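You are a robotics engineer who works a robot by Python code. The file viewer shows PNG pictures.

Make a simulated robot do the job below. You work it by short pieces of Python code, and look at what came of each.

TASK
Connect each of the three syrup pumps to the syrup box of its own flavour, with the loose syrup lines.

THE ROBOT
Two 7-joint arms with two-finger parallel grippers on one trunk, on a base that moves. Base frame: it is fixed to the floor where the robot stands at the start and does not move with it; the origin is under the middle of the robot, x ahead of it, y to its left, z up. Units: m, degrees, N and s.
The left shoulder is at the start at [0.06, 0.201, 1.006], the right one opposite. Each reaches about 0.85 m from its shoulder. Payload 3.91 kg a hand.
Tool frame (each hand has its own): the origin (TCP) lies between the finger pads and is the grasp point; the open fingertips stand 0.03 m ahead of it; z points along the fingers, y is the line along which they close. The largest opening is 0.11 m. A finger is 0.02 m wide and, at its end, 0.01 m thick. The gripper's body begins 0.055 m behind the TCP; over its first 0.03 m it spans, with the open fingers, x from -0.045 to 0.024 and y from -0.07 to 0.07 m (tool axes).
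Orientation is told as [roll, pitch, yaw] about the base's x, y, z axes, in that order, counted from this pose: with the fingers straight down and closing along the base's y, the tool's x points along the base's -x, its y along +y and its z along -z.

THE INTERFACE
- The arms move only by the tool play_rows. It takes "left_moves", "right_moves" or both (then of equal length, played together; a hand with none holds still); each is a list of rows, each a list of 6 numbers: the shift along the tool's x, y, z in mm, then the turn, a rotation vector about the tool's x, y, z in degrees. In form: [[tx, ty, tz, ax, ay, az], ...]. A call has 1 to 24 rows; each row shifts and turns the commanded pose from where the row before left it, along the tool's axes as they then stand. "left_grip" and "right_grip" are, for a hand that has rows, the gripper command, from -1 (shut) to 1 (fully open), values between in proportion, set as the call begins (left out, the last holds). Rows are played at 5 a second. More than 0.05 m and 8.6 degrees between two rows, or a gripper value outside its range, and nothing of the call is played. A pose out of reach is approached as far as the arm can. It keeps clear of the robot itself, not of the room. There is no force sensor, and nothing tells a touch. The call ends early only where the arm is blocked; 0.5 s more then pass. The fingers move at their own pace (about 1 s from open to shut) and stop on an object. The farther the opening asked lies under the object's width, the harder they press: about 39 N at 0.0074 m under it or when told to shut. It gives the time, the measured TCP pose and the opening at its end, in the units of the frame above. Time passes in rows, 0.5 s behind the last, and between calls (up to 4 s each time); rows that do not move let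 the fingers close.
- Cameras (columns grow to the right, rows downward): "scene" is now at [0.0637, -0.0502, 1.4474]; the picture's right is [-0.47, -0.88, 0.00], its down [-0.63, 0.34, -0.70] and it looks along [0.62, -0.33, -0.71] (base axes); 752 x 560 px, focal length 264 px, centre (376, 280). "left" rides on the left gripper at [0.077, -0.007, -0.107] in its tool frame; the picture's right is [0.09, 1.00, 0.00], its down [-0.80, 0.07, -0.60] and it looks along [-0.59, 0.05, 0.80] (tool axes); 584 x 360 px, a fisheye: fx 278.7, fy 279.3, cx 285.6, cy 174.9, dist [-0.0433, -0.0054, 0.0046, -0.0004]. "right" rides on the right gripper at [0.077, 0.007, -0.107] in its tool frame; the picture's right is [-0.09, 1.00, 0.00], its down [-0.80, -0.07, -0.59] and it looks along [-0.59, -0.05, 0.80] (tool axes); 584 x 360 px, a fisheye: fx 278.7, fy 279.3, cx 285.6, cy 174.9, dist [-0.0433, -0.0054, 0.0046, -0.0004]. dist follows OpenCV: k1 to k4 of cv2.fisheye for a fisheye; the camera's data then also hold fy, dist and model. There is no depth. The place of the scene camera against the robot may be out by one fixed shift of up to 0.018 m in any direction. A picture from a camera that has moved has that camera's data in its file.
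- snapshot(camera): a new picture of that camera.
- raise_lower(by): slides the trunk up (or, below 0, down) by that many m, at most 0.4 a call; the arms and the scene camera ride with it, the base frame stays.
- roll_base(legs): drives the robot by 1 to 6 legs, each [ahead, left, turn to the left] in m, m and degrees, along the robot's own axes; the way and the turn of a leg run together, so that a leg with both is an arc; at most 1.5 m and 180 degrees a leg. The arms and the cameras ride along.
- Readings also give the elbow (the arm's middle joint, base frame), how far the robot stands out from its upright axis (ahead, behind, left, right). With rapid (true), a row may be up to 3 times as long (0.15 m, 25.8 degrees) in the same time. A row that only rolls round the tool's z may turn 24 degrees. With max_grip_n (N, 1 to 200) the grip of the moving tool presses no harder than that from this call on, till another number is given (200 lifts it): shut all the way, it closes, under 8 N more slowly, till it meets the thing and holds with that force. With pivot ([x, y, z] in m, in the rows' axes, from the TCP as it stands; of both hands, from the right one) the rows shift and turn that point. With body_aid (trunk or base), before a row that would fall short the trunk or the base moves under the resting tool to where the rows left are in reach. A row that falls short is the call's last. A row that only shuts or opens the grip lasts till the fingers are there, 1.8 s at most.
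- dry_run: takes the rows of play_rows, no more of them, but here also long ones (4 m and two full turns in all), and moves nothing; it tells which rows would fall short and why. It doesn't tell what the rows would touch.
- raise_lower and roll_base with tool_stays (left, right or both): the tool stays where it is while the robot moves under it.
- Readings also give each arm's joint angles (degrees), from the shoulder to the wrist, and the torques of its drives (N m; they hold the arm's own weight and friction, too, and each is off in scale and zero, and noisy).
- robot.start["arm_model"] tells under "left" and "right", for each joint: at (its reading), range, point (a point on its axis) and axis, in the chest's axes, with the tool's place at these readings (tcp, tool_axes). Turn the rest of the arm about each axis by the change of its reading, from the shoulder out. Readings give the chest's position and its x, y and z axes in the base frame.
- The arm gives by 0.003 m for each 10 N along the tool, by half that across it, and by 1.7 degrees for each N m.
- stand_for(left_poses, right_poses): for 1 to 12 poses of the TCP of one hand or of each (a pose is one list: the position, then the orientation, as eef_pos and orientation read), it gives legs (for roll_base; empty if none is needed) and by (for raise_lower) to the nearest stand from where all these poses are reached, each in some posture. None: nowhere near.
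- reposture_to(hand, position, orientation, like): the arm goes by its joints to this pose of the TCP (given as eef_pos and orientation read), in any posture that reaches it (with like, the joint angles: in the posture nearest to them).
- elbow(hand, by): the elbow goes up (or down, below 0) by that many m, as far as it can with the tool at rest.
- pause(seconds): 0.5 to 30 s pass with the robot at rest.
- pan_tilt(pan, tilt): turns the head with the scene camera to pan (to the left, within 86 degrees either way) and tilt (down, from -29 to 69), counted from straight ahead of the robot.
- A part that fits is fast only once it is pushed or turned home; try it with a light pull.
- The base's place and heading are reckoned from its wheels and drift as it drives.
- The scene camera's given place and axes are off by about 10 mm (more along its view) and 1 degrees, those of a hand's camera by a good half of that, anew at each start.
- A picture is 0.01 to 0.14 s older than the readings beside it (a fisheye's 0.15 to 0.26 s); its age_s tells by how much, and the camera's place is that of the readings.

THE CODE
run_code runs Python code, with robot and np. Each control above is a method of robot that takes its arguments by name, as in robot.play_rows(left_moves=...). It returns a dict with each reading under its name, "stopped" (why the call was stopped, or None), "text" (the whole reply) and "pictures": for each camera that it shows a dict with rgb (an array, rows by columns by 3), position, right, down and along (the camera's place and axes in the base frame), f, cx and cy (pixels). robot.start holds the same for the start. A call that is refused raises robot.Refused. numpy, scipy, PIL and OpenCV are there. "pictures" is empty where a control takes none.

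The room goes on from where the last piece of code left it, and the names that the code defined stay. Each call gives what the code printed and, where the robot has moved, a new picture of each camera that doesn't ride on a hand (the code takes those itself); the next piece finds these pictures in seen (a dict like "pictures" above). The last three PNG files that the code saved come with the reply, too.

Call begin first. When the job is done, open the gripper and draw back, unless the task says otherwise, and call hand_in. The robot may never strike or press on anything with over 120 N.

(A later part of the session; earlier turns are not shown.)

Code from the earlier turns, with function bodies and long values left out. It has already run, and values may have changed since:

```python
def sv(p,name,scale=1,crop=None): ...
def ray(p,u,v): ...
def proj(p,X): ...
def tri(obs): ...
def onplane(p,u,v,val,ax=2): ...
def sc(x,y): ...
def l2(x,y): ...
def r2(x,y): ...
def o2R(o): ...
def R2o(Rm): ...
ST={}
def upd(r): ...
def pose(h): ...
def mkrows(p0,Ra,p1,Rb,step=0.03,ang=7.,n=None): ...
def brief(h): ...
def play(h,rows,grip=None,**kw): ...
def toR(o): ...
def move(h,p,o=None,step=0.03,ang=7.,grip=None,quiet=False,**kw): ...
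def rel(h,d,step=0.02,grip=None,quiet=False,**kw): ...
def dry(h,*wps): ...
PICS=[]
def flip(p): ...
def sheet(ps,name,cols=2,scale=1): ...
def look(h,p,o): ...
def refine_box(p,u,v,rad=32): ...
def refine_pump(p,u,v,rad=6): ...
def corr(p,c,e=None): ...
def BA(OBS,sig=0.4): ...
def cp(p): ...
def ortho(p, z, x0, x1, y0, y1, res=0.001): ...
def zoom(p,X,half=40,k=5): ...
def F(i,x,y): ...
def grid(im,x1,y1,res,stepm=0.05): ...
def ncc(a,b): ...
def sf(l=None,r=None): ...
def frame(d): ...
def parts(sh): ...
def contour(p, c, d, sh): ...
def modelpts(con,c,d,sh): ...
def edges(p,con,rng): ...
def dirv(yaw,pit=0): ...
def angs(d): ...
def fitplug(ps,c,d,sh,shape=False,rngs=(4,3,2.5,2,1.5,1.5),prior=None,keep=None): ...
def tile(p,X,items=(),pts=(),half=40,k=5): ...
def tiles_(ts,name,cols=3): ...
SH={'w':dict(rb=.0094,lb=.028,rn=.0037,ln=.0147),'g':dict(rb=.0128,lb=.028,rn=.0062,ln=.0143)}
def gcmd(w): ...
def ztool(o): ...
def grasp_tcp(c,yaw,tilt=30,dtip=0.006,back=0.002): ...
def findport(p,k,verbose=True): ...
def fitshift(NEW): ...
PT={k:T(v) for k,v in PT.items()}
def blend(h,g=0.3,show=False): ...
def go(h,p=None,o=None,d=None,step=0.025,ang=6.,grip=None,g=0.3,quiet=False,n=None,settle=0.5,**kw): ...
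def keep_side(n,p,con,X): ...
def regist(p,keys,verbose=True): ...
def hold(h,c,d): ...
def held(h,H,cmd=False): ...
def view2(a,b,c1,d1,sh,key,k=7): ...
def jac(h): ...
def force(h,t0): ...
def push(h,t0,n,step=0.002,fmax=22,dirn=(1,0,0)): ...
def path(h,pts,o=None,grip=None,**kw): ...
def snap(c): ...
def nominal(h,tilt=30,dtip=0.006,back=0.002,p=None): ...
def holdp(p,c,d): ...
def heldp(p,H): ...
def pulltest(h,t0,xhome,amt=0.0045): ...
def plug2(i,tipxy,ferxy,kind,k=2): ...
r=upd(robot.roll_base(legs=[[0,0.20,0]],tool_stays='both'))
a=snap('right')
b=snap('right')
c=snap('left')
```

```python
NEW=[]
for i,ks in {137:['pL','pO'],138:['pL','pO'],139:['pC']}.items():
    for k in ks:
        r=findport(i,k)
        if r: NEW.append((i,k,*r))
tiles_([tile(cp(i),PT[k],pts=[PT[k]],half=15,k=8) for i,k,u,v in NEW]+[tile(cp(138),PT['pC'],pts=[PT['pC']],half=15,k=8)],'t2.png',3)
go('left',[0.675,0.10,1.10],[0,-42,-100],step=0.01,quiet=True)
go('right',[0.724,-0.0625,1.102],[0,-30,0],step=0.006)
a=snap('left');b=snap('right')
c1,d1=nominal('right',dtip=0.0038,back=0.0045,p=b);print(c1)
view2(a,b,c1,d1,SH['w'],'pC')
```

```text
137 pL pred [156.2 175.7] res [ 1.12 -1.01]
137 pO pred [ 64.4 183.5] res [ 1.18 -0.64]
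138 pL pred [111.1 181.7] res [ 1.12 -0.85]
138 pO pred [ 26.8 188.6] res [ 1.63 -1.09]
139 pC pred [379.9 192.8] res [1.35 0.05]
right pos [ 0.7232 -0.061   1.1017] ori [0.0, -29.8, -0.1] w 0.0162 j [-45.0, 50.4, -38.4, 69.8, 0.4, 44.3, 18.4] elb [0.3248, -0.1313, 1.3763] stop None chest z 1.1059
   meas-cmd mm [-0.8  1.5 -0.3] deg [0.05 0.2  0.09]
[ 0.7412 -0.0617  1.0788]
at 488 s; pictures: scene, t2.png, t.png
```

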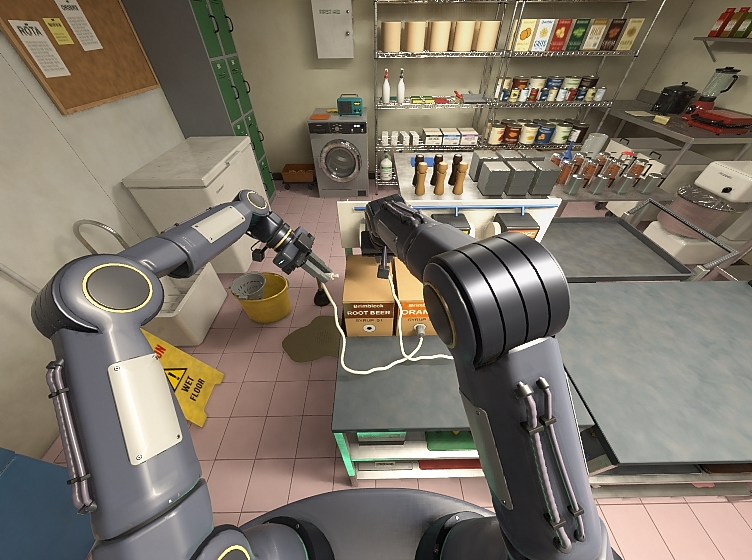

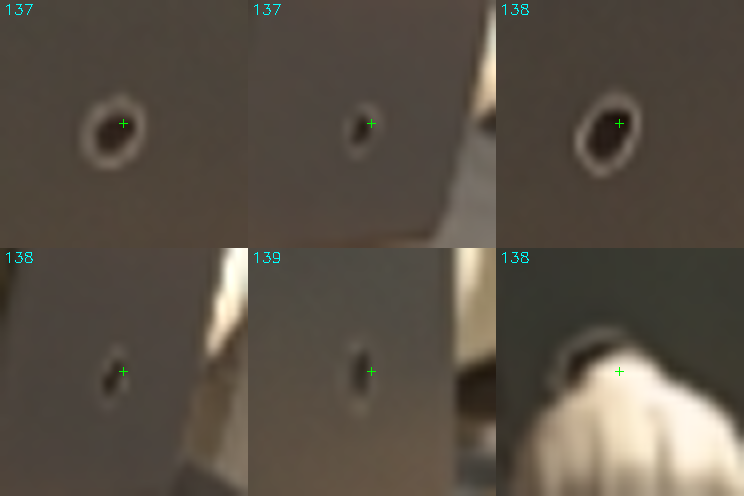

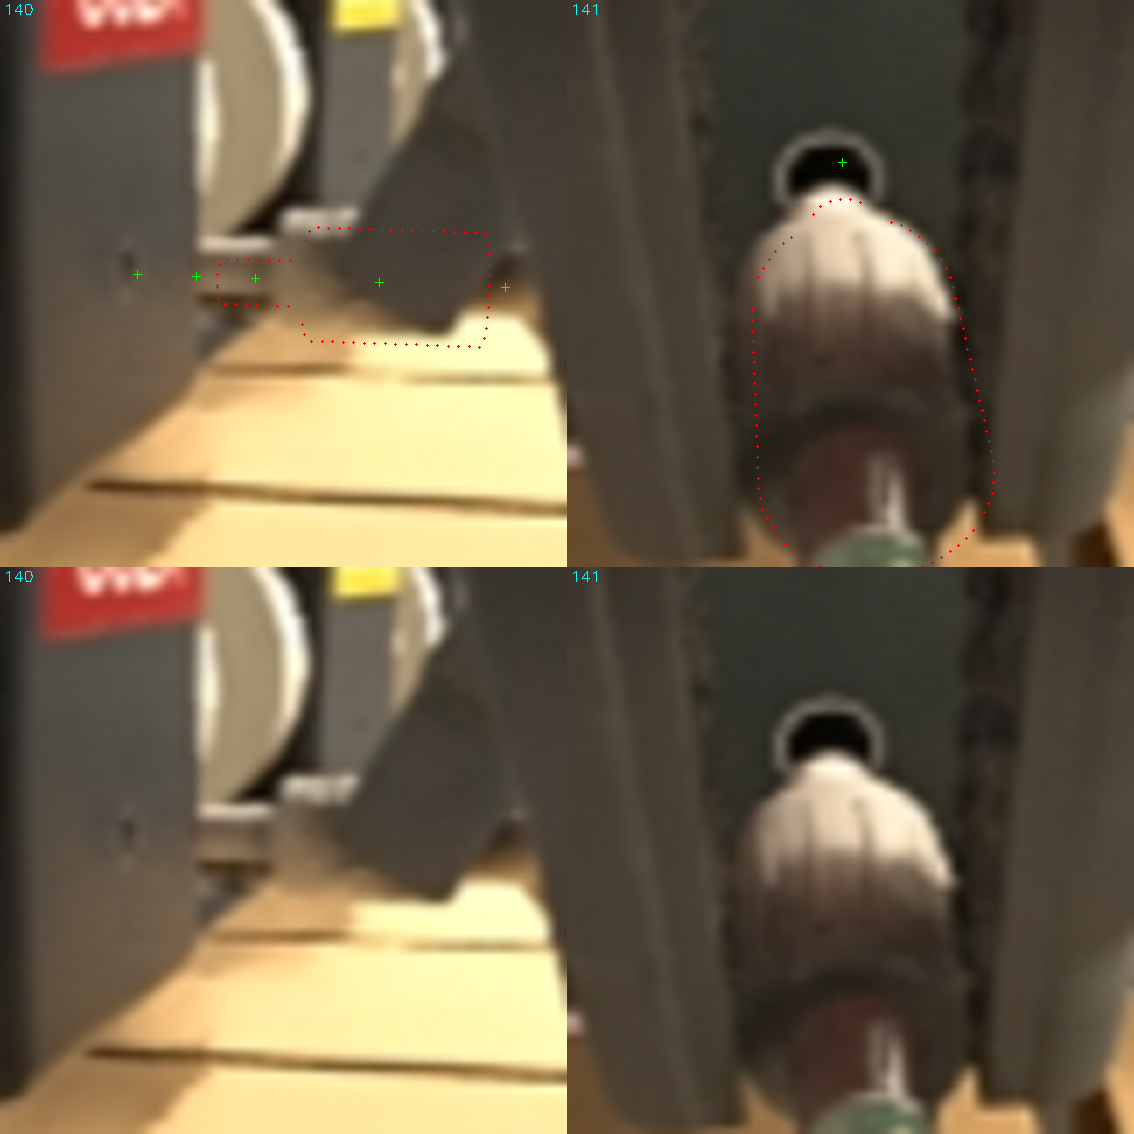

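```python
go('right',d=[0.007,0.0,-0.0018],step=0.003,g=None)
a=snap('left');b=snap('right')
tiles_([tile(cp(a),PT['pC']-[0.01,0,0],half=25,k=11),tile(cp(b),PT['pC']-[0.01,0,0],half=25,k=11)],'t.png',2)
```

```text
right pos [ 0.731  -0.0612  1.0984] ori [0.0, -29.8, -0.1] w 0.0162 j [-43.9, 51.4, -38.0, 68.2, 0.7, 44.6, 18.0] elb [0.3333, -0.1279, 1.3681] stop None chest z 1.1059
at 489 s; pictures: scene, t.png
```

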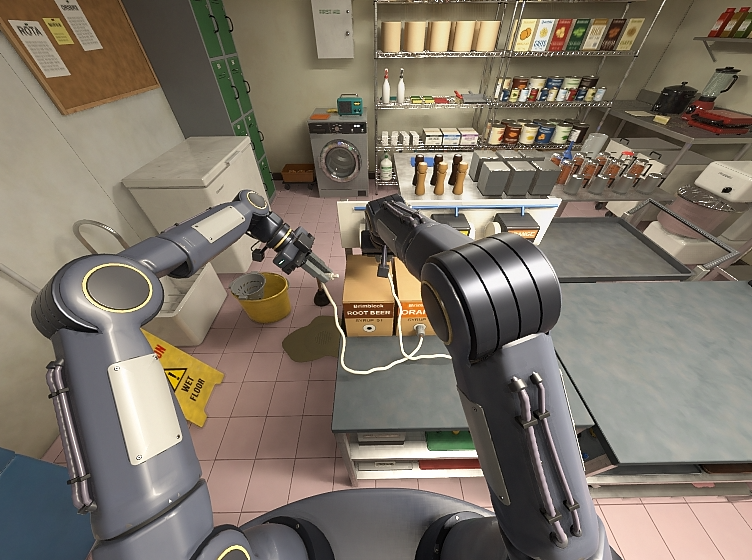

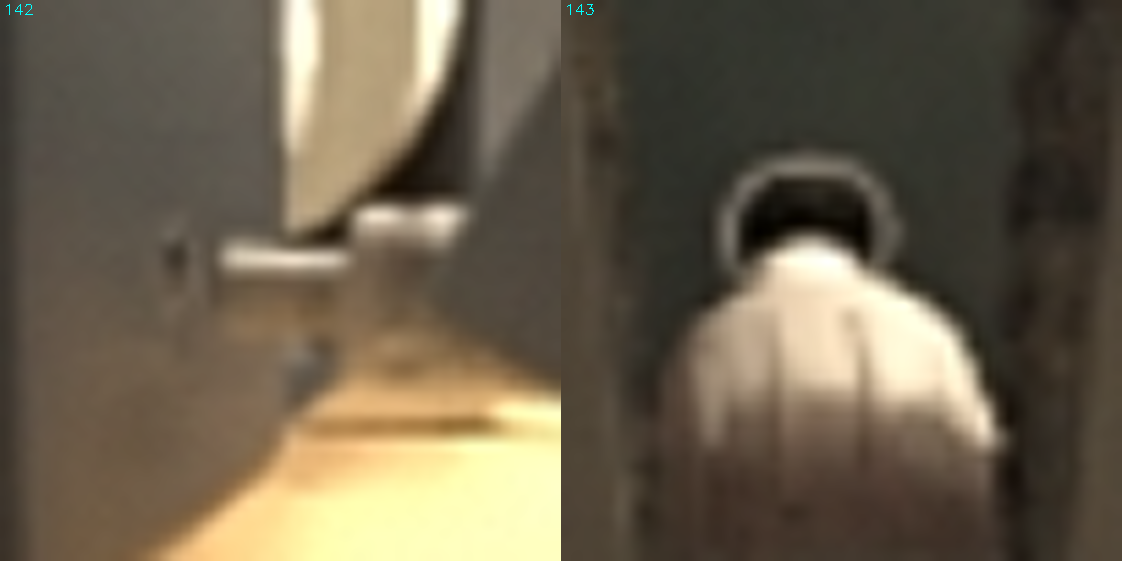

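```python
go('right',d=[0.001,0.0,0.001],g=None,quiet=True)
t0=np.array(ST['right_joint torques'])
push('right',t0,5,fmax=12)
a=snap('left');b=snap('right')
tiles_([tile(cp(a),PT['pC']-[0.01,0,0],half=25,k=11),tile(cp(b),PT['pC']-[0.01,0,0],half=25,k=11)],'t.png',2)
```

```text
cmd [ 0.7338 -0.062   1.1011] meas [ 0.7345 -0.0621  1.0992] F [-0.9 -0.3  0.9] w 0.0162
cmd [ 0.7358 -0.062   1.1011] meas [ 0.7362 -0.0626  1.102 ] F [-0.8 -0.2  0.6] w 0.0162
cmd [ 0.7378 -0.062   1.1011] meas [ 0.7374 -0.063   1.1005] F [-0.8 -0.3  1.1] w 0.0162
cmd [ 0.7398 -0.062   1.1011] meas [ 0.7395 -0.061   1.1002] F [-0.4  1.1  1.9] w 0.0162
cmd [ 0.7418 -0.062   1.1011] meas [ 0.7398 -0.061   1.1   ] F [2.2 1.6 1.6] w 0.0162
at 495 s; pictures: scene, t.png
```

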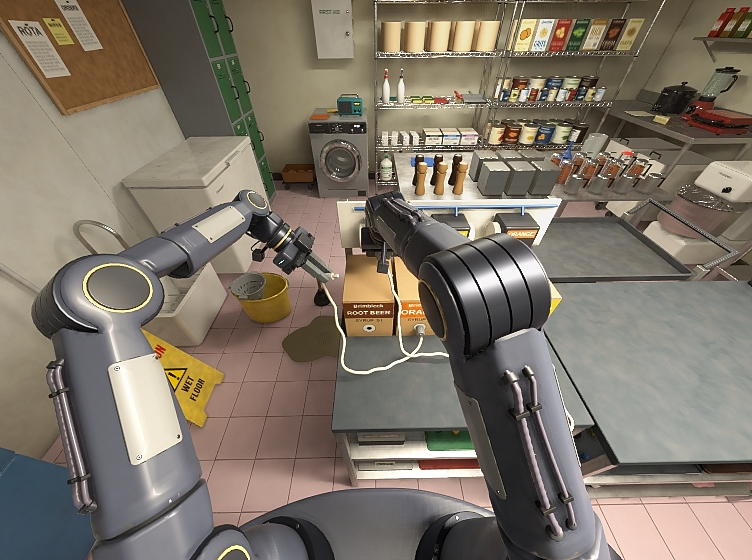

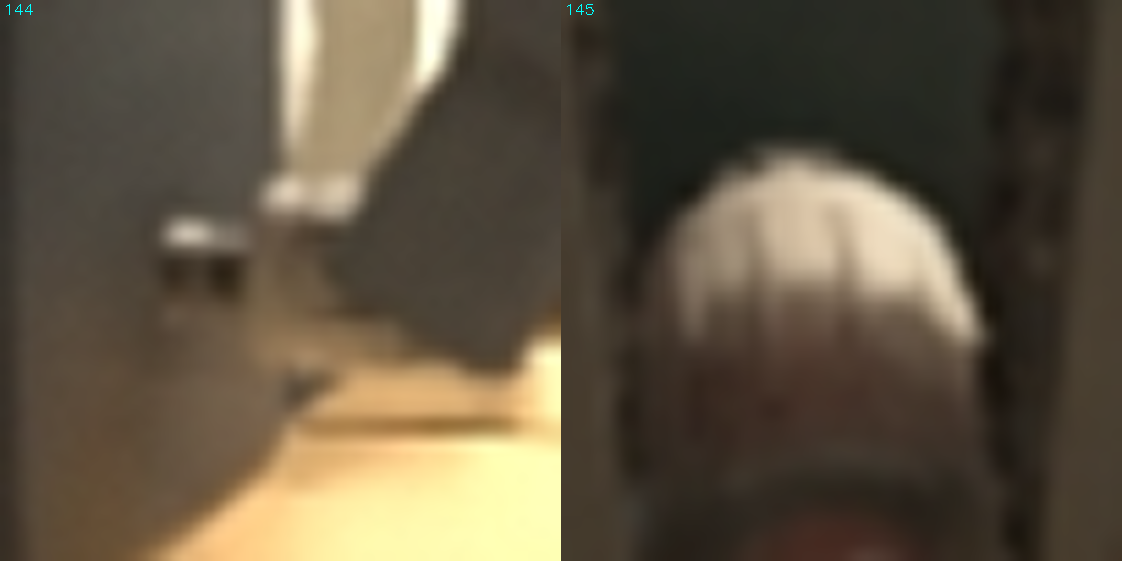

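```python
go('right',d=[0,0,-0.0005],g=None,quiet=True)
push('right',t0,9,fmax=21)
a=snap('left');b=snap('right')
tiles_([tile(cp(a),PT['pC']-[0.01,0,0],half=25,k=11),tile(cp(b),PT['pC']-[0.01,0,0],half=25,k=11)],'t.png',2)
```

```text
cmd [ 0.7438 -0.062   1.1006] meas [ 0.7421 -0.0617  1.1011] F [2.1 0.4 1.7] w 0.0162
cmd [ 0.7458 -0.062   1.1006] meas [ 0.7451 -0.0629  1.1007] F [2.3 0.3 2.2] w 0.0162
cmd [ 0.7478 -0.062   1.1006] meas [ 0.7453 -0.0627  1.1019] F [5.  0.5 1.8] w 0.0162
cmd [ 0.7498 -0.062   1.1006] meas [ 0.7458 -0.0625  1.1019] F [ 6.6  1.6 -0.3] w 0.0162
cmd [ 0.7518 -0.062   1.1006] meas [ 0.7465 -0.0623  1.1018] F [10.1  2.3 -1.1] w 0.0162
cmd [ 0.7538 -0.062   1.1006] meas [ 0.7498 -0.0637  1.1008] F [7.6 2.1 0.4] w 0.0162
cmd [ 0.7558 -0.062   1.1006] meas [ 0.7515 -0.0611  1.1031] F [ 8.7  1.5 -0.1] w 0.0162
cmd [ 0.7578 -0.062   1.1006] meas [ 0.7517 -0.0611  1.1034] F [14.   1.6 -0.5] w 0.0162
cmd [ 0.7598 -0.062   1.1006] meas [ 0.7518 -0.0611  1.1035] F [17.   1.9 -1.7] w 0.0162
at 505 s; pictures: scene, t.png
```

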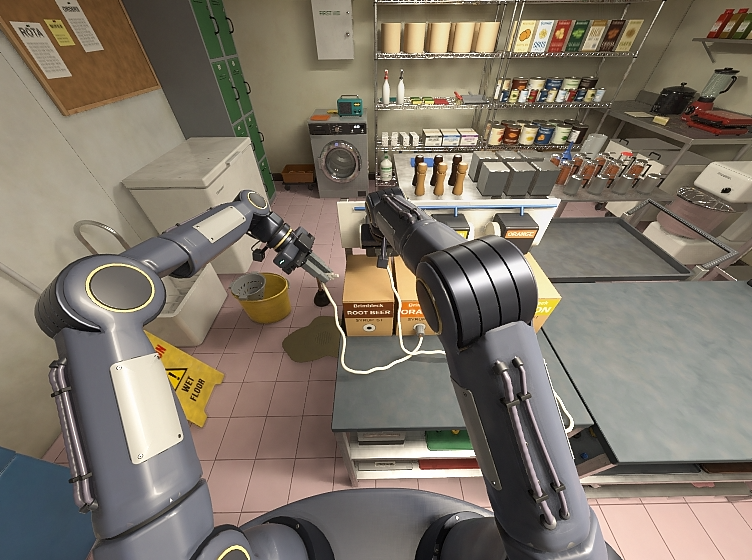

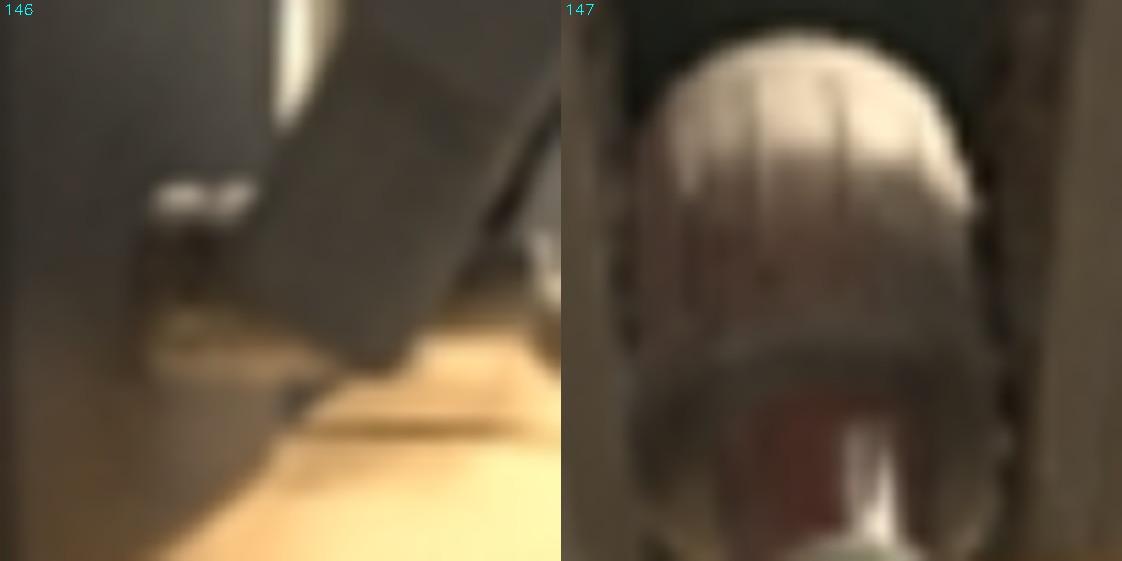

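```python
pulltest('right',t0,0.752,amt=0.004)
play('right',[[0]*6]*2,grip=gcmd(0.05))
go('right',d=[-0.03,0,0.06],step=0.012)
a=snap('left');b=snap('right')
tiles_([tile(cp(a),PT['pC']-[0.01,0,0],half=25,k=11),tile(cp(b),PT['pC']-[0.01,0,0],half=25,k=11)],'t.png',2)
go('right',[0.58,-0.15,1.20],[0,-20,0],quiet=True)
go('left',[0.58,0.14,1.10],[0,-35,-60],step=0.012,quiet=True)
go('right',[0.55,-0.42,1.08],[0,-15,0])
go('right',[0.56,-0.40,0.97],[0,-20,0])
c=snap('right');d=snap('left')
sheet([c,d],'r.png',1,2)
```

```text
neutral [ 0.7514 -0.0611  1.1029] [ 2.6  0.9 -1.1]
pulled  [ 0.7499 -0.0625  1.1009] [-11.   -1.4   1.5]
back    [ 0.7502 -0.0624  1.1013] [ 1.2 -0.2 -1.3]
right pos [ 0.723  -0.0619  1.1599] ori [-0.1, -29.8, 0.0] w 0.0505 j [-45.6, 47.5, -38.3, 63.2, -1.0, 53.5, 18.2] elb [0.3176, -0.1407, 1.3796] stop None chest z 1.1046
   meas-cmd mm [ 0.   0.2 -0.7] deg [ 0.09  0.14 -0.03]
right pos [ 0.5502 -0.4218  1.0788] ori [0.0, -15.2, -0.1] w 0.0505 j [-19.5, 18.0, -48.3, 95.9, 3.2, 49.3, -29.1] elb [0.24, -0.305, 1.4201] stop None chest z 1.1052
   meas-cmd mm [ 0.2 -1.8 -1.2] deg [ 0.03 -0.2   0.1 ]
right pos [ 0.5595 -0.4011  0.9687] ori [-0.1, -19.9, 0.1] w 0.0505 j [-6.2, 27.0, -36.4, 106.5, 15.6, 25.0, -39.7] elb [0.2951, -0.3198, 1.3929] stop None chest z 1.1052
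   meas-cmd mm [-0.5 -1.1 -1.3] deg [ 0.07  0.1  -0.09]
at 524 s; pictures: scene, t.png, r.png
```

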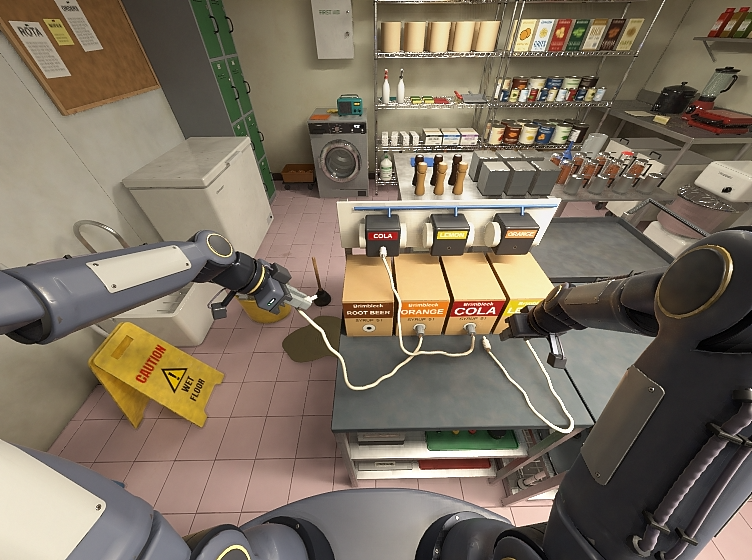

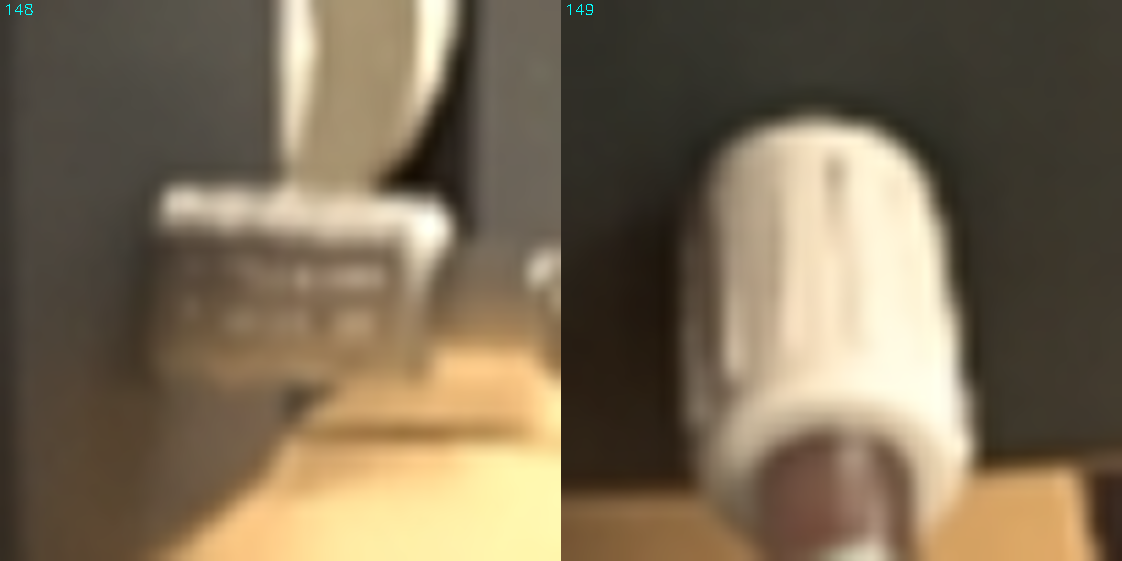

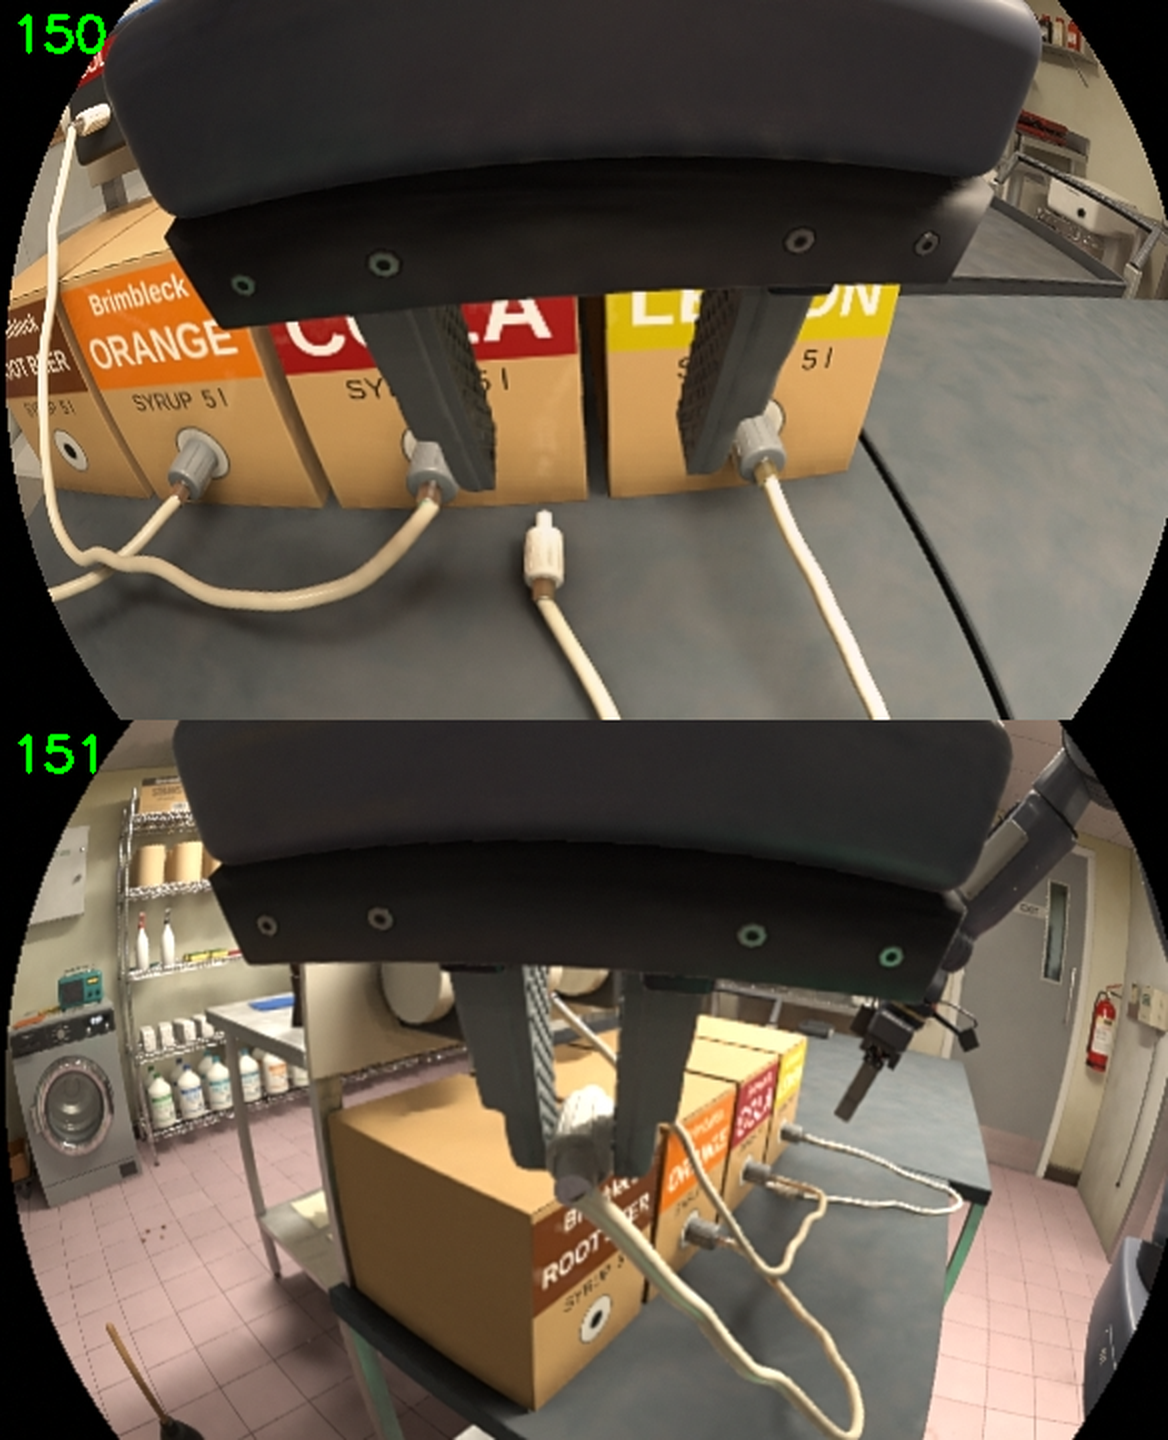

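```python
c1,d1=plug2(150,(544,517),(543,600),'w')
pg,og=grasp_tcp(c1,angs(d1)[0],dtip=0.0038,back=0.002)
go('right',pg+[-0.005,0,0.04],og,grip=gcmd(0.028),step=0.015)
a=snap('right')
tiles_([tile(cp(i),c1,[(c1,d1,SH['w'])],half=40) for i in(150,67,a['id'])],'t.png',3)
sheet([a],'r.png',1,2)
```

```text
len 0.0512 c [ 0.6172 -0.3773  0.8302] yaw -1.6
right pos [ 0.5977 -0.3762  0.8947] ori [0.2, -30.1, -1.8] w 0.0286 j [15.2, 36.5, -9.8, 108.6, 24.3, -0.4, -49.4] elb [0.3383, -0.372, 1.3422] stop None chest z 1.1052
   meas-cmd mm [0.6 0.7 1.8] deg [-0.09 -0.1   0.19]
at 526 s; pictures: scene, t.png, r.png
```

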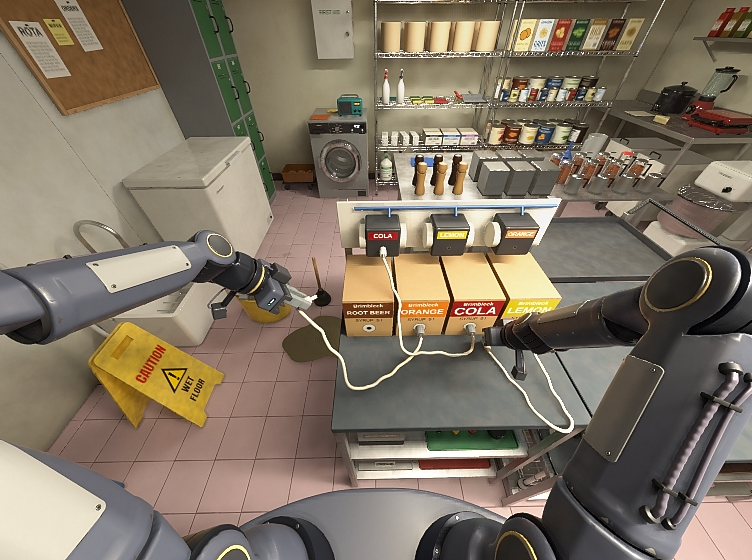

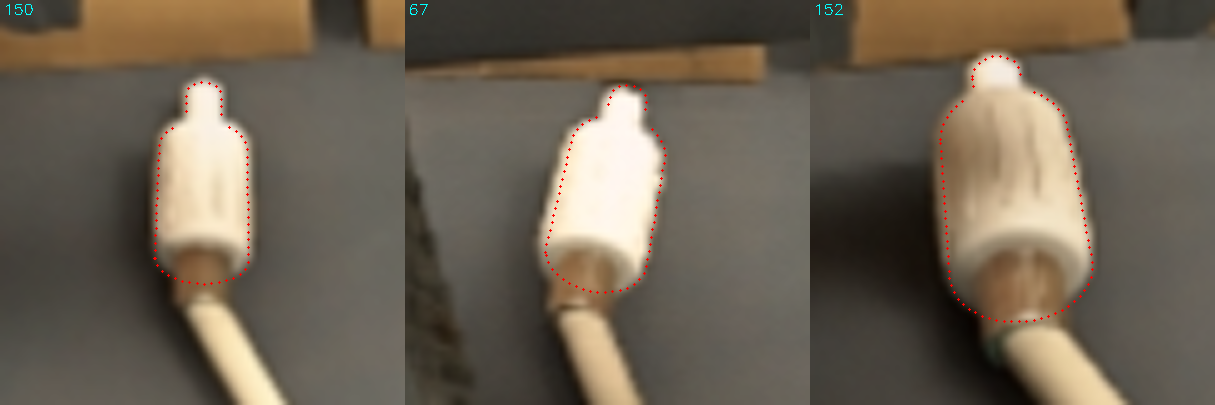

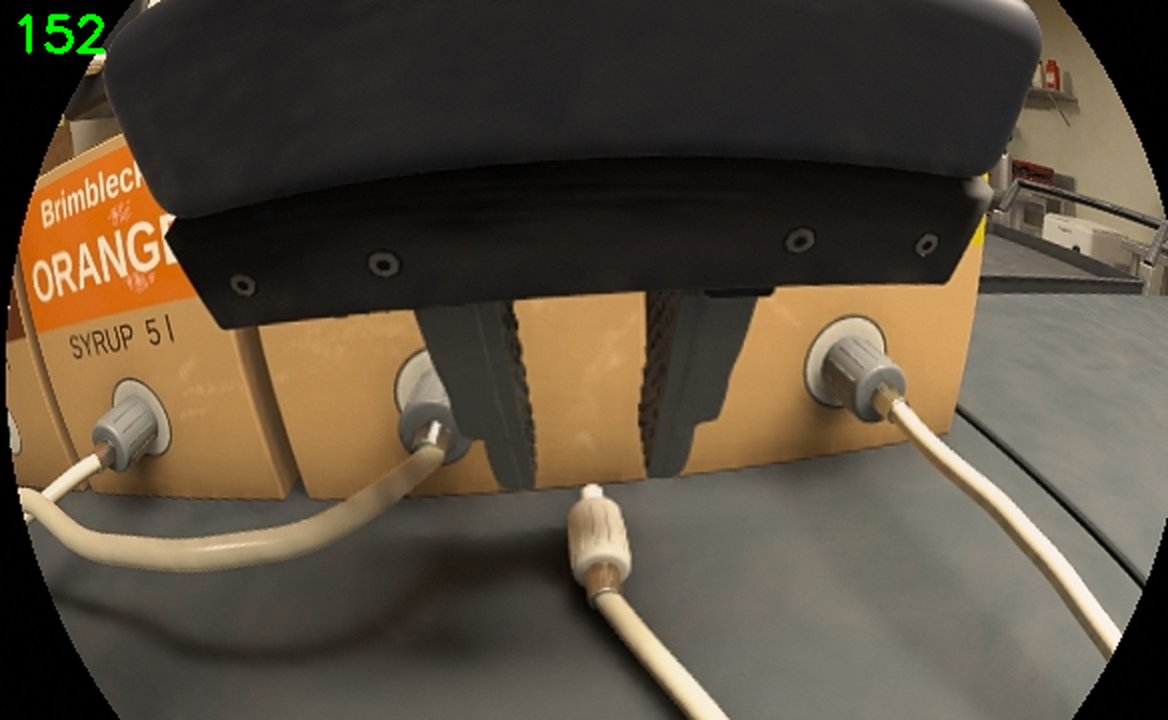

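```python
go('right',pg+[0,-0.001,0.015],og,step=0.006,quiet=True)
t0=np.array(ST['right_joint torques'])
go('right',pg+[-0.0005,-0.001,0],og,step=0.003);f=force('right',t0);print(f)
a=snap('right')
if abs(f[2])<5:
    play('right',[[0]*6]*3,grip=-1);brief('right')
    b=snap('right');ZGB=b['tcp'][2];print(ZGB)
    go('right',d=[-0.02,0,0.05],step=0.006)
    c=snap('right')
    tiles_([tile(cp(p),nominal('right',dtip=0.0038,p=p)[0],[(*nominal('right',dtip=0.0038,p=p),SH['w'])],half=40) for p in(a,b,c,PICS[141])],'t.png',2)
else: sheet([a],'r.png',1,2)
```

```text
right pos [ 0.6035 -0.3779  0.8534] ori [0.2, -30.1, -1.8] w 0.0286 j [21.6, 42.8, -3.9, 106.3, 21.9, -5.2, -49.9] elb [0.357, -0.3927, 1.3107] stop None chest z 1.1052
   meas-cmd mm [ 1.9 -0.   0.5] deg [-0.09 -0.1   0.19]
[-1.0319  0.1993  1.3912]
right pos [ 0.6028 -0.3775  0.8538] ori [-0.4, -30.1, -1.4] w 0.0165 j [20.9, 42.9, -4.5, 106.4, 22.0, -5.6, -49.8] elb [0.3557, -0.3906, 1.3119] stop None chest z 1.1052
0.8534561725328935
right pos [ 0.5825 -0.3782  0.9025] ori [-0.4, -30.1, -1.4] w 0.0165 j [15.3, 33.8, -10.0, 111.8, 23.1, -1.1, -49.0] elb [0.326, -0.371, 1.3518] stop None chest z 1.1052
   meas-cmd mm [ 0.4 -0.3 -0.5] deg [ 0.34 -0.07 -0.21]
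at 534 s; pictures: scene, t.png
```

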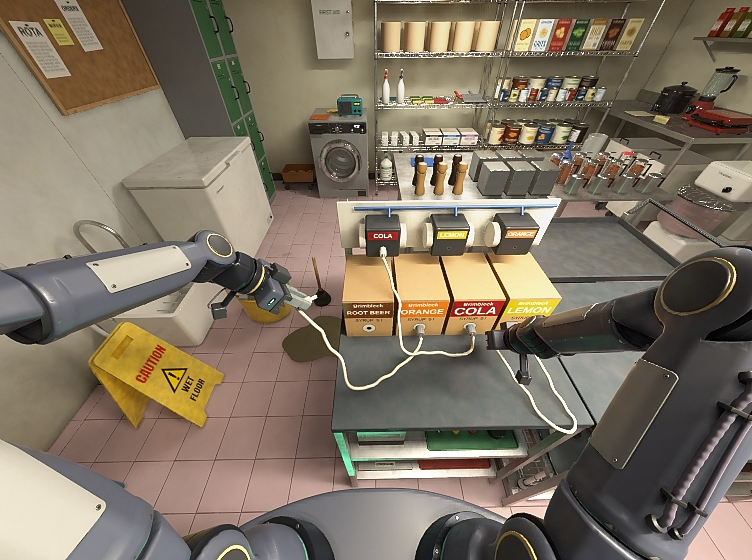

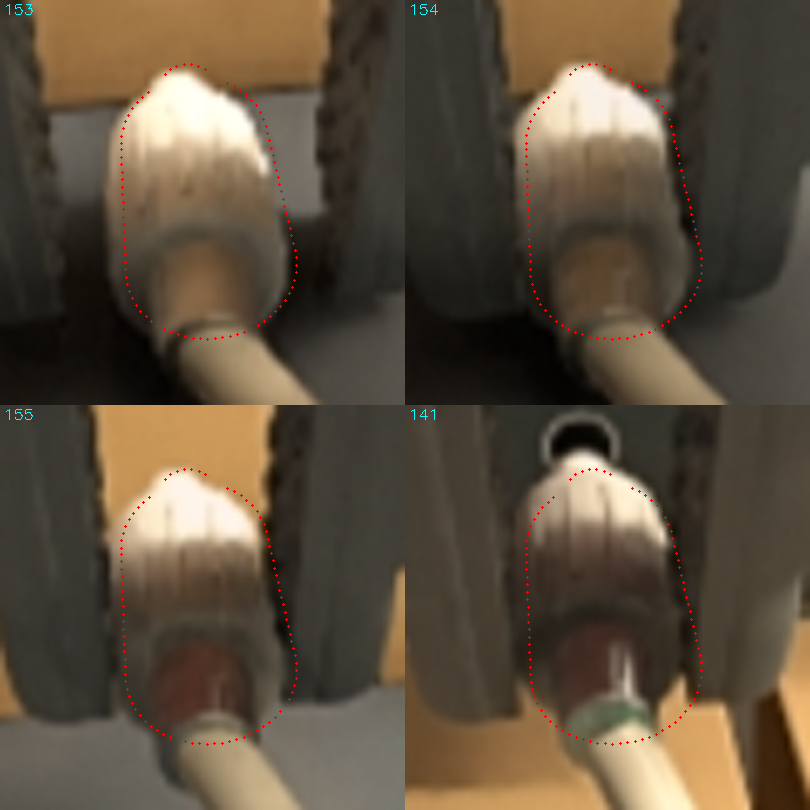

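```python
go('right',[0.56,-0.37,1.12],[0,-30,0],step=0.01)
go('right',[0.63,-0.26,1.14],[0,-30,0],step=0.01)
upd(robot.pause(seconds=0.5));a0=snap('right')
go('right',[0.70,-0.252,1.102],[0,-30,0],step=0.008,quiet=True);a1=snap('right')
go('left',[0.60,0.08,1.16],[0,-40,-95],step=0.012,quiet=True)
go('left',[0.665,0.02,1.15],[0,-40,-98],step=0.01)
go('right',[0.727,-0.252,1.1015],[0,-30,0],step=0.006)
a=snap('left');b=snap('right')
c1,d1=nominal('right',dtip=0.0038,back=0.002,p=b);print(c1)
view2(a,b,c1,d1,SH['w'],'pL')
sheet([a,b],'r.png',2,1)
```

```text
right pos [ 0.5614 -0.3702  1.1222] ori [-0.1, -29.7, 0.2] w 0.0165 j [-41.1, 8.0, -58.1, 105.1, -4.2, 36.3, -17.9] elb [0.1801, -0.3127, 1.4309] stop None chest z 1.1047
   meas-cmd mm [ 1.4 -0.2  2.2] deg [ 0.    0.3  -0.17]
right pos [ 0.6309 -0.2584  1.1411] ori [-0.2, -29.8, 0.3] w 0.0165 j [-47.1, 23.5, -53.3, 94.8, 1.0, 39.4, -5.0] elb [0.2341, -0.2416, 1.4309] stop None chest z 1.1045
   meas-cmd mm [0.9 1.6 1.1] deg [ 0.05  0.2  -0.26]
left pos [0.6657 0.0216 1.1496] ori [-0.1, -40.1, -97.8] w 0.0161 j [-0.7, 45.6, 18.9, 56.0, 7.1, 80.2, -83.9] elb [0.3861, 0.2511, 1.3272] stop None chest z 1.1053
   meas-cmd mm [ 0.7  1.6 -0.4] deg [-0.03 -0.1  -0.15]
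right pos [ 0.7273 -0.2515  1.1035] ori [0.2, -30.1, 0.1] w 0.0165 j [-29.6, 39.3, -41.8, 76.8, 10.9, 40.2, -10.0] elb [0.332, -0.2182, 1.3872] stop None chest z 1.1047
   meas-cmd mm [0.3 0.5 2. ] deg [-0.25 -0.1  -0.09]
[ 0.7426 -0.2517  1.0806]
at 555 s; pictures: scene, t.png, r.png
```

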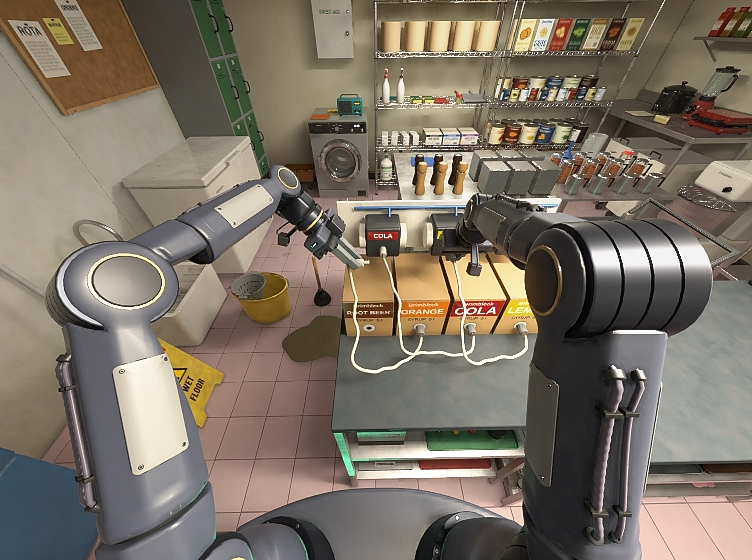

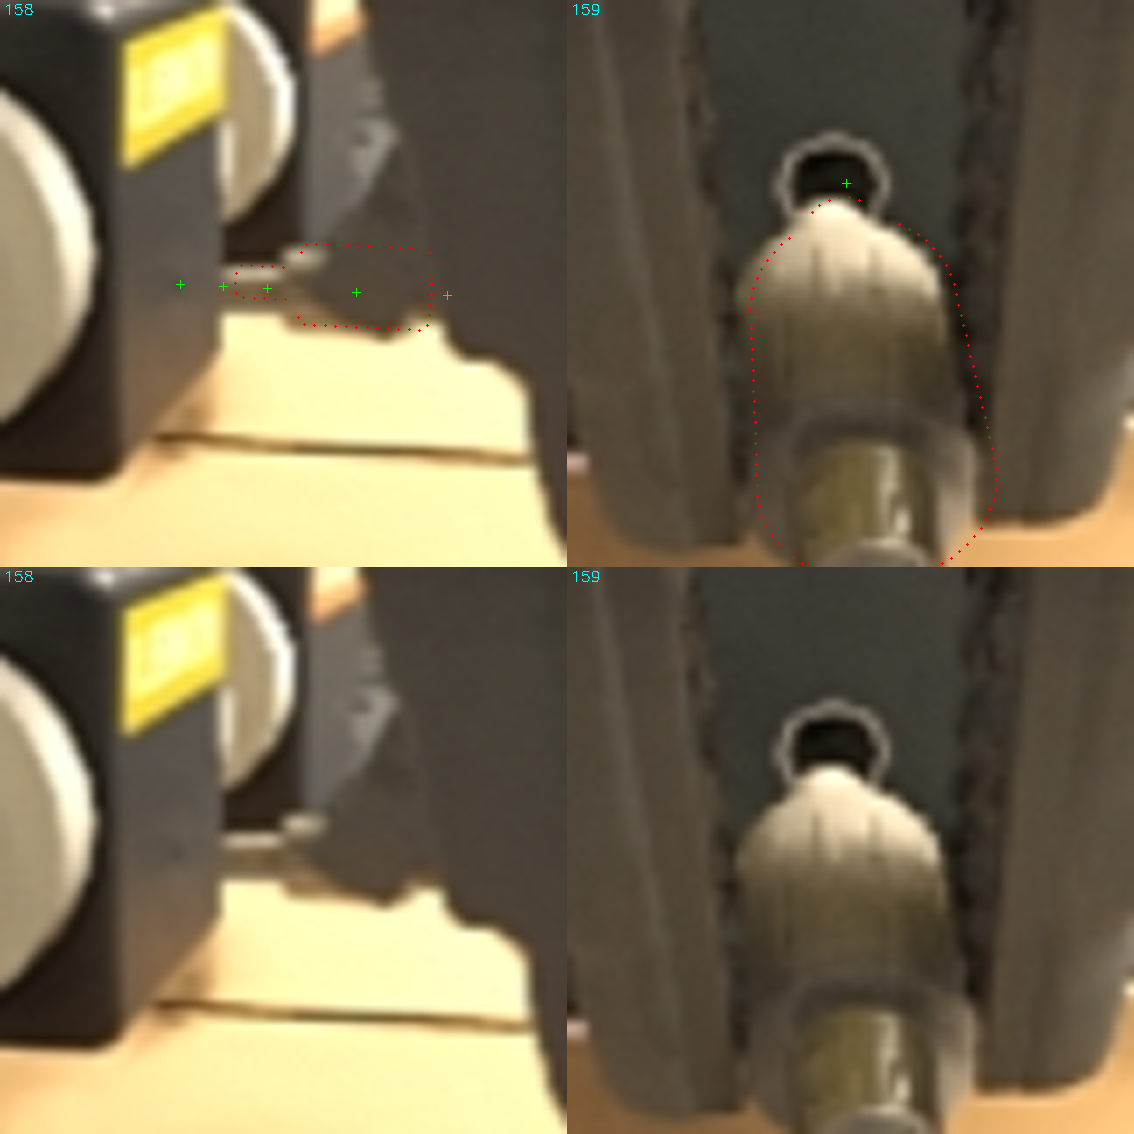

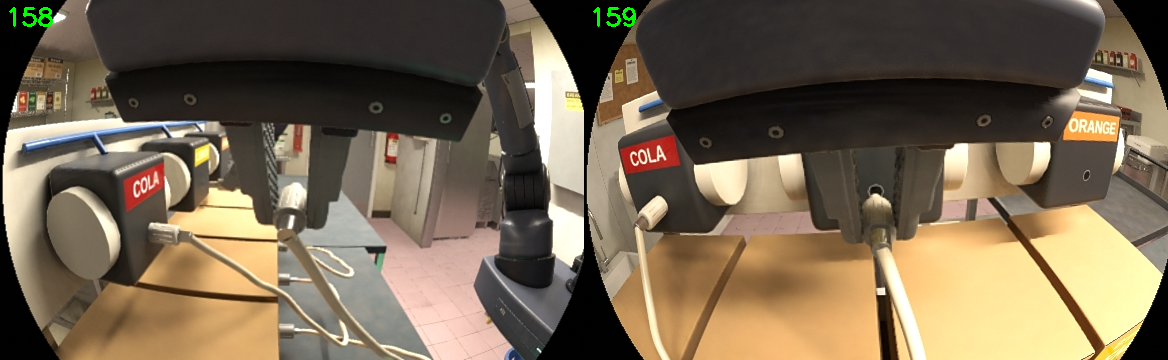

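```python
go('right',d=[0.0065,0.0,-0.0005],step=0.003,g=None)
a=snap('left');b=snap('right')
tiles_([tile(cp(a),PT['pL']-[0.01,0,0],half=25,k=11),tile(cp(b),PT['pL']-[0.01,0,0],half=25,k=11)],'t.png',2)
```

```text
right pos [ 0.7331 -0.2528  1.1015] ori [0.2, -30.1, 0.1] w 0.0165 j [-28.8, 40.1, -41.5, 75.3, 11.2, 40.8, -10.2] elb [0.3337, -0.2194, 1.3833] stop None chest z 1.1047
at 557 s; pictures: scene, t.png
```

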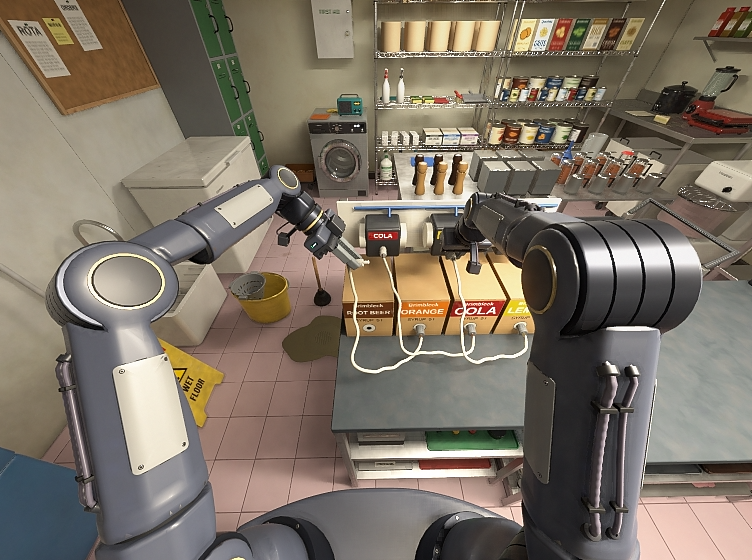

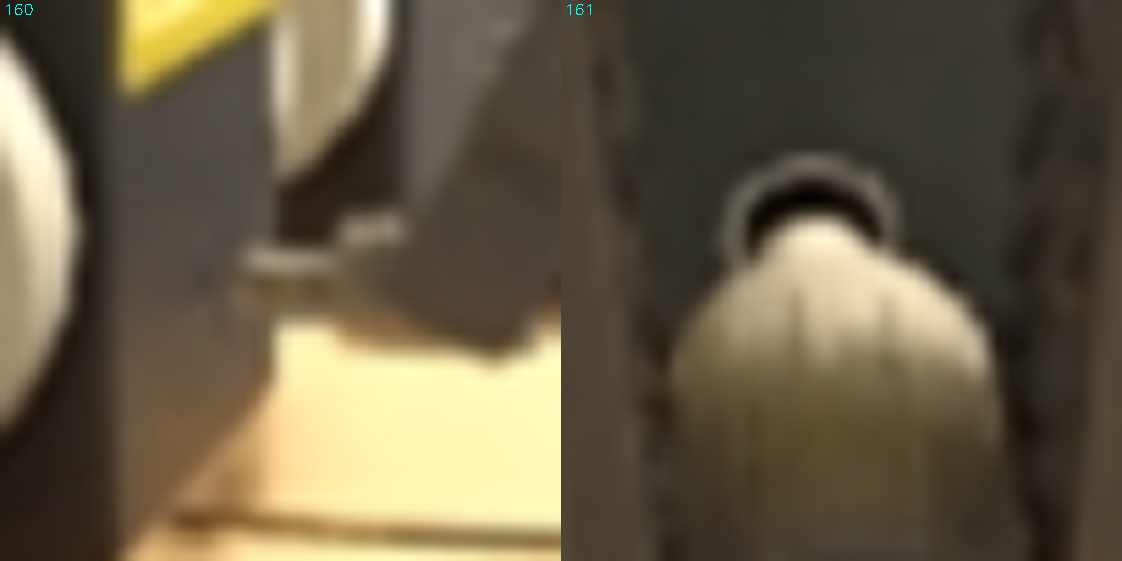

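```python
go('right',d=[0.001,0.0,-0.0003],g=None,quiet=True)
t0=np.array(ST['right_joint torques'])
push('right',t0,14,fmax=16)
a=snap('left');b=snap('right')
tiles_([tile(cp(a),PT['pL']-[0.01,0,0],half=25,k=11),tile(cp(b),PT['pL']-[0.01,0,0],half=25,k=11)],'t.png',2)
```

```text
cmd [ 0.7366 -0.2518  1.1013] meas [ 0.7359 -0.2526  1.1016] F [ 0.1 -0.1 -0.1] w 0.0165
cmd [ 0.7386 -0.2518  1.1013] meas [ 0.7372 -0.2527  1.1016] F [-0.5 -0.1  0.7] w 0.0165
cmd [ 0.7406 -0.2518  1.1013] meas [ 0.7389 -0.2535  1.1024] F [ 1.3 -0.2 -0.7] w 0.0165
cmd [ 0.7426 -0.2518  1.1013] meas [ 0.7416 -0.2532  1.1006] F [ 0.1 -0.1 -0.5] w 0.0165
cmd [ 0.7446 -0.2518  1.1013] meas [ 0.7426 -0.2527  1.1015] F [ 3.8 -0.3 -1.6] w 0.0165
cmd [ 0.7466 -0.2518  1.1013] meas [ 0.7464 -0.2525  1.1023] F [ 1.9 -0.5 -1.2] w 0.0165
cmd [ 0.7486 -0.2518  1.1013] meas [ 0.7474 -0.2521  1.1014] F [ 2.9 -0.6 -1.6] w 0.0165
cmd [ 0.7506 -0.2518  1.1013] meas [ 0.7467 -0.2506  1.1019] F [ 7.2 -0.4 -1.6] w 0.0165
cmd [ 0.7526 -0.2518  1.1013] meas [ 0.7491 -0.2515  1.1019] F [10.1 -0.5 -1.9] w 0.0165
cmd [ 0.7546 -0.2518  1.1013] meas [ 0.7491 -0.2517  1.1022] F [11.7 -0.6 -3.4] w 0.0165
cmd [ 0.7566 -0.2518  1.1013] meas [ 0.754  -0.2519  1.1026] F [ 7.6 -0.9 -0.6] w 0.0165
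cmd [ 0.7586 -0.2518  1.1013] meas [ 0.7541 -0.2519  1.1027] F [12.6 -0.9 -3.5] w 0.0165
cmd [ 0.7606 -0.2518  1.1013] meas [ 0.7542 -0.252   1.1029] F [17.3 -2.4 -2.4] w 0.0165
at 571 s; pictures: scene, t.png
```

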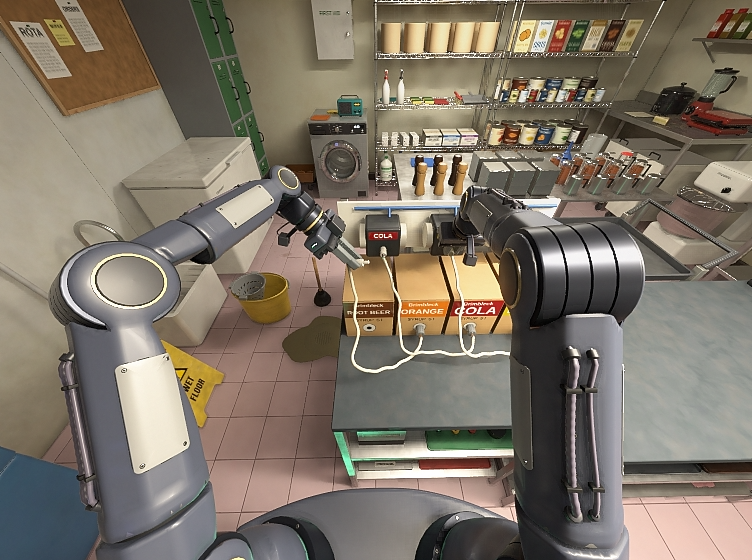

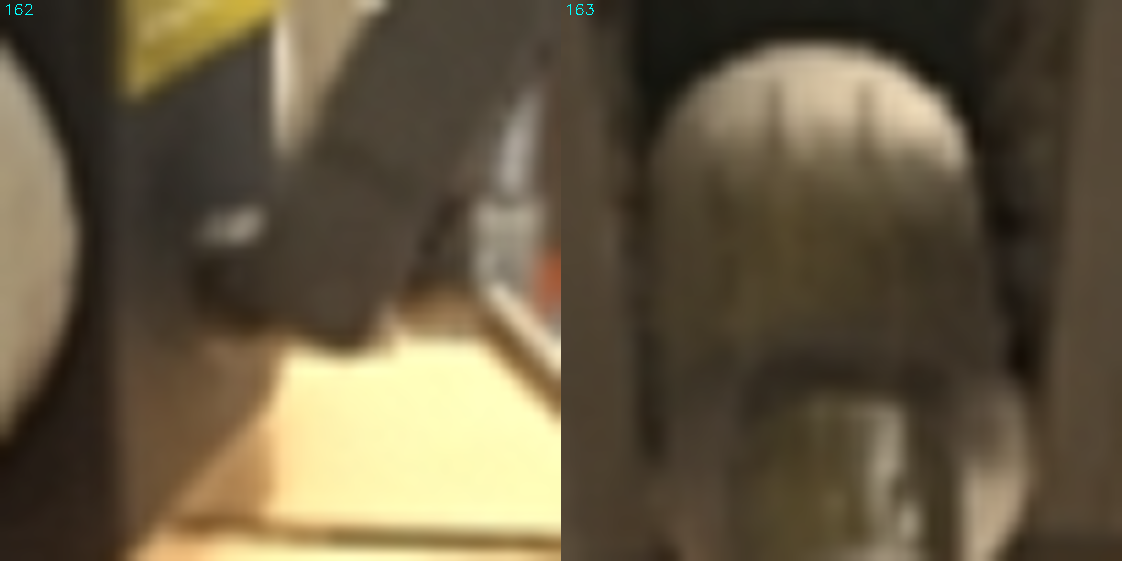

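```python
pulltest('right',t0,0.7535,amt=0.003)
push('right',t0,2,fmax=16)
go('right',d=[-0.004,0,0],g=None,quiet=True)
play('right',[[0]*6]*2,grip=gcmd(0.05))
go('right',d=[-0.03,0,0.06],step=0.012)
a=snap('left');b=snap('right')
tiles_([tile(cp(a),PT['pL']-[0.01,0,0],half=25,k=11),tile(cp(b),PT['pL']-[0.01,0,0],half=25,k=11)],'t.png',2)
go('right',[0.58,-0.35,1.22],[0,-25,0],quiet=True)
go('right',[0.48,-0.58,1.18],[0,-25,30],grip=1)
go('left',[0.56,0.06,1.15],[0,-35,-50],step=0.012,quiet=True)
go('left',[0.48,0.0,1.13],[0,-30,0],step=0.012)
sf(l=[[0.765,-0.443,1.10,0,-30,0],[0.48,-0.1,1.13,0,-30,0]],r=[[0.68,-0.60,1.10,0,-42,88]])
```

```text
neutral [ 0.7538 -0.2519  1.1023] [-0.7 -0.6 -0.5]
pulled  [ 0.753  -0.2529  1.1022] [-8.6  0.   0.2]
back    [ 0.7533 -0.253   1.1027] [ 1.7 -0.3  0.1]
cmd [ 0.7565 -0.2518  1.1013] meas [ 0.7534 -0.253   1.1028] F [ 7.4 -0.6 -1.9] w 0.0165
cmd [ 0.7585 -0.2518  1.1013] meas [ 0.7545 -0.2522  1.102 ] F [11.8 -1.  -0.9] w 0.0165
right pos [ 0.7246 -0.2525  1.1616] ori [-0.2, -30.3, -0.2] w 0.0503 j [-33.3, 37.0, -45.7, 70.7, 9.8, 49.3, -8.2] elb [0.3137, -0.2171, 1.3944] stop None chest z 1.1047
   meas-cmd mm [ 0.1 -0.6  0.3] deg [ 0.38 -0.27  0.2 ]
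right pos [ 0.4782 -0.5806  1.1796] ori [0.0, -25.1, 29.9] w 0.1097 j [8.4, 18.1, -55.9, 68.3, 30.6, 84.2, -93.2] elb [0.2447, -0.3523, 1.4009] stop None chest z 1.1062
   meas-cmd mm [-1.8 -0.6 -0.4] deg [ 0.04 -0.1   0.09]
left pos [0.4794 0.001  1.1291] ori [0.3, -30.0, -0.4] w 0.0161 j [-46.9, 14.4, -2.2, 114.5, -45.6, 51.1, 68.7] elb [0.2005, 0.2309, 1.4348] stop None chest z 1.1052
   meas-cmd mm [-0.6  1.  -0.9] deg [-0.1  -0.    0.35]
legs: None
by: None
at 593 s; pictures: scene, t.png
```

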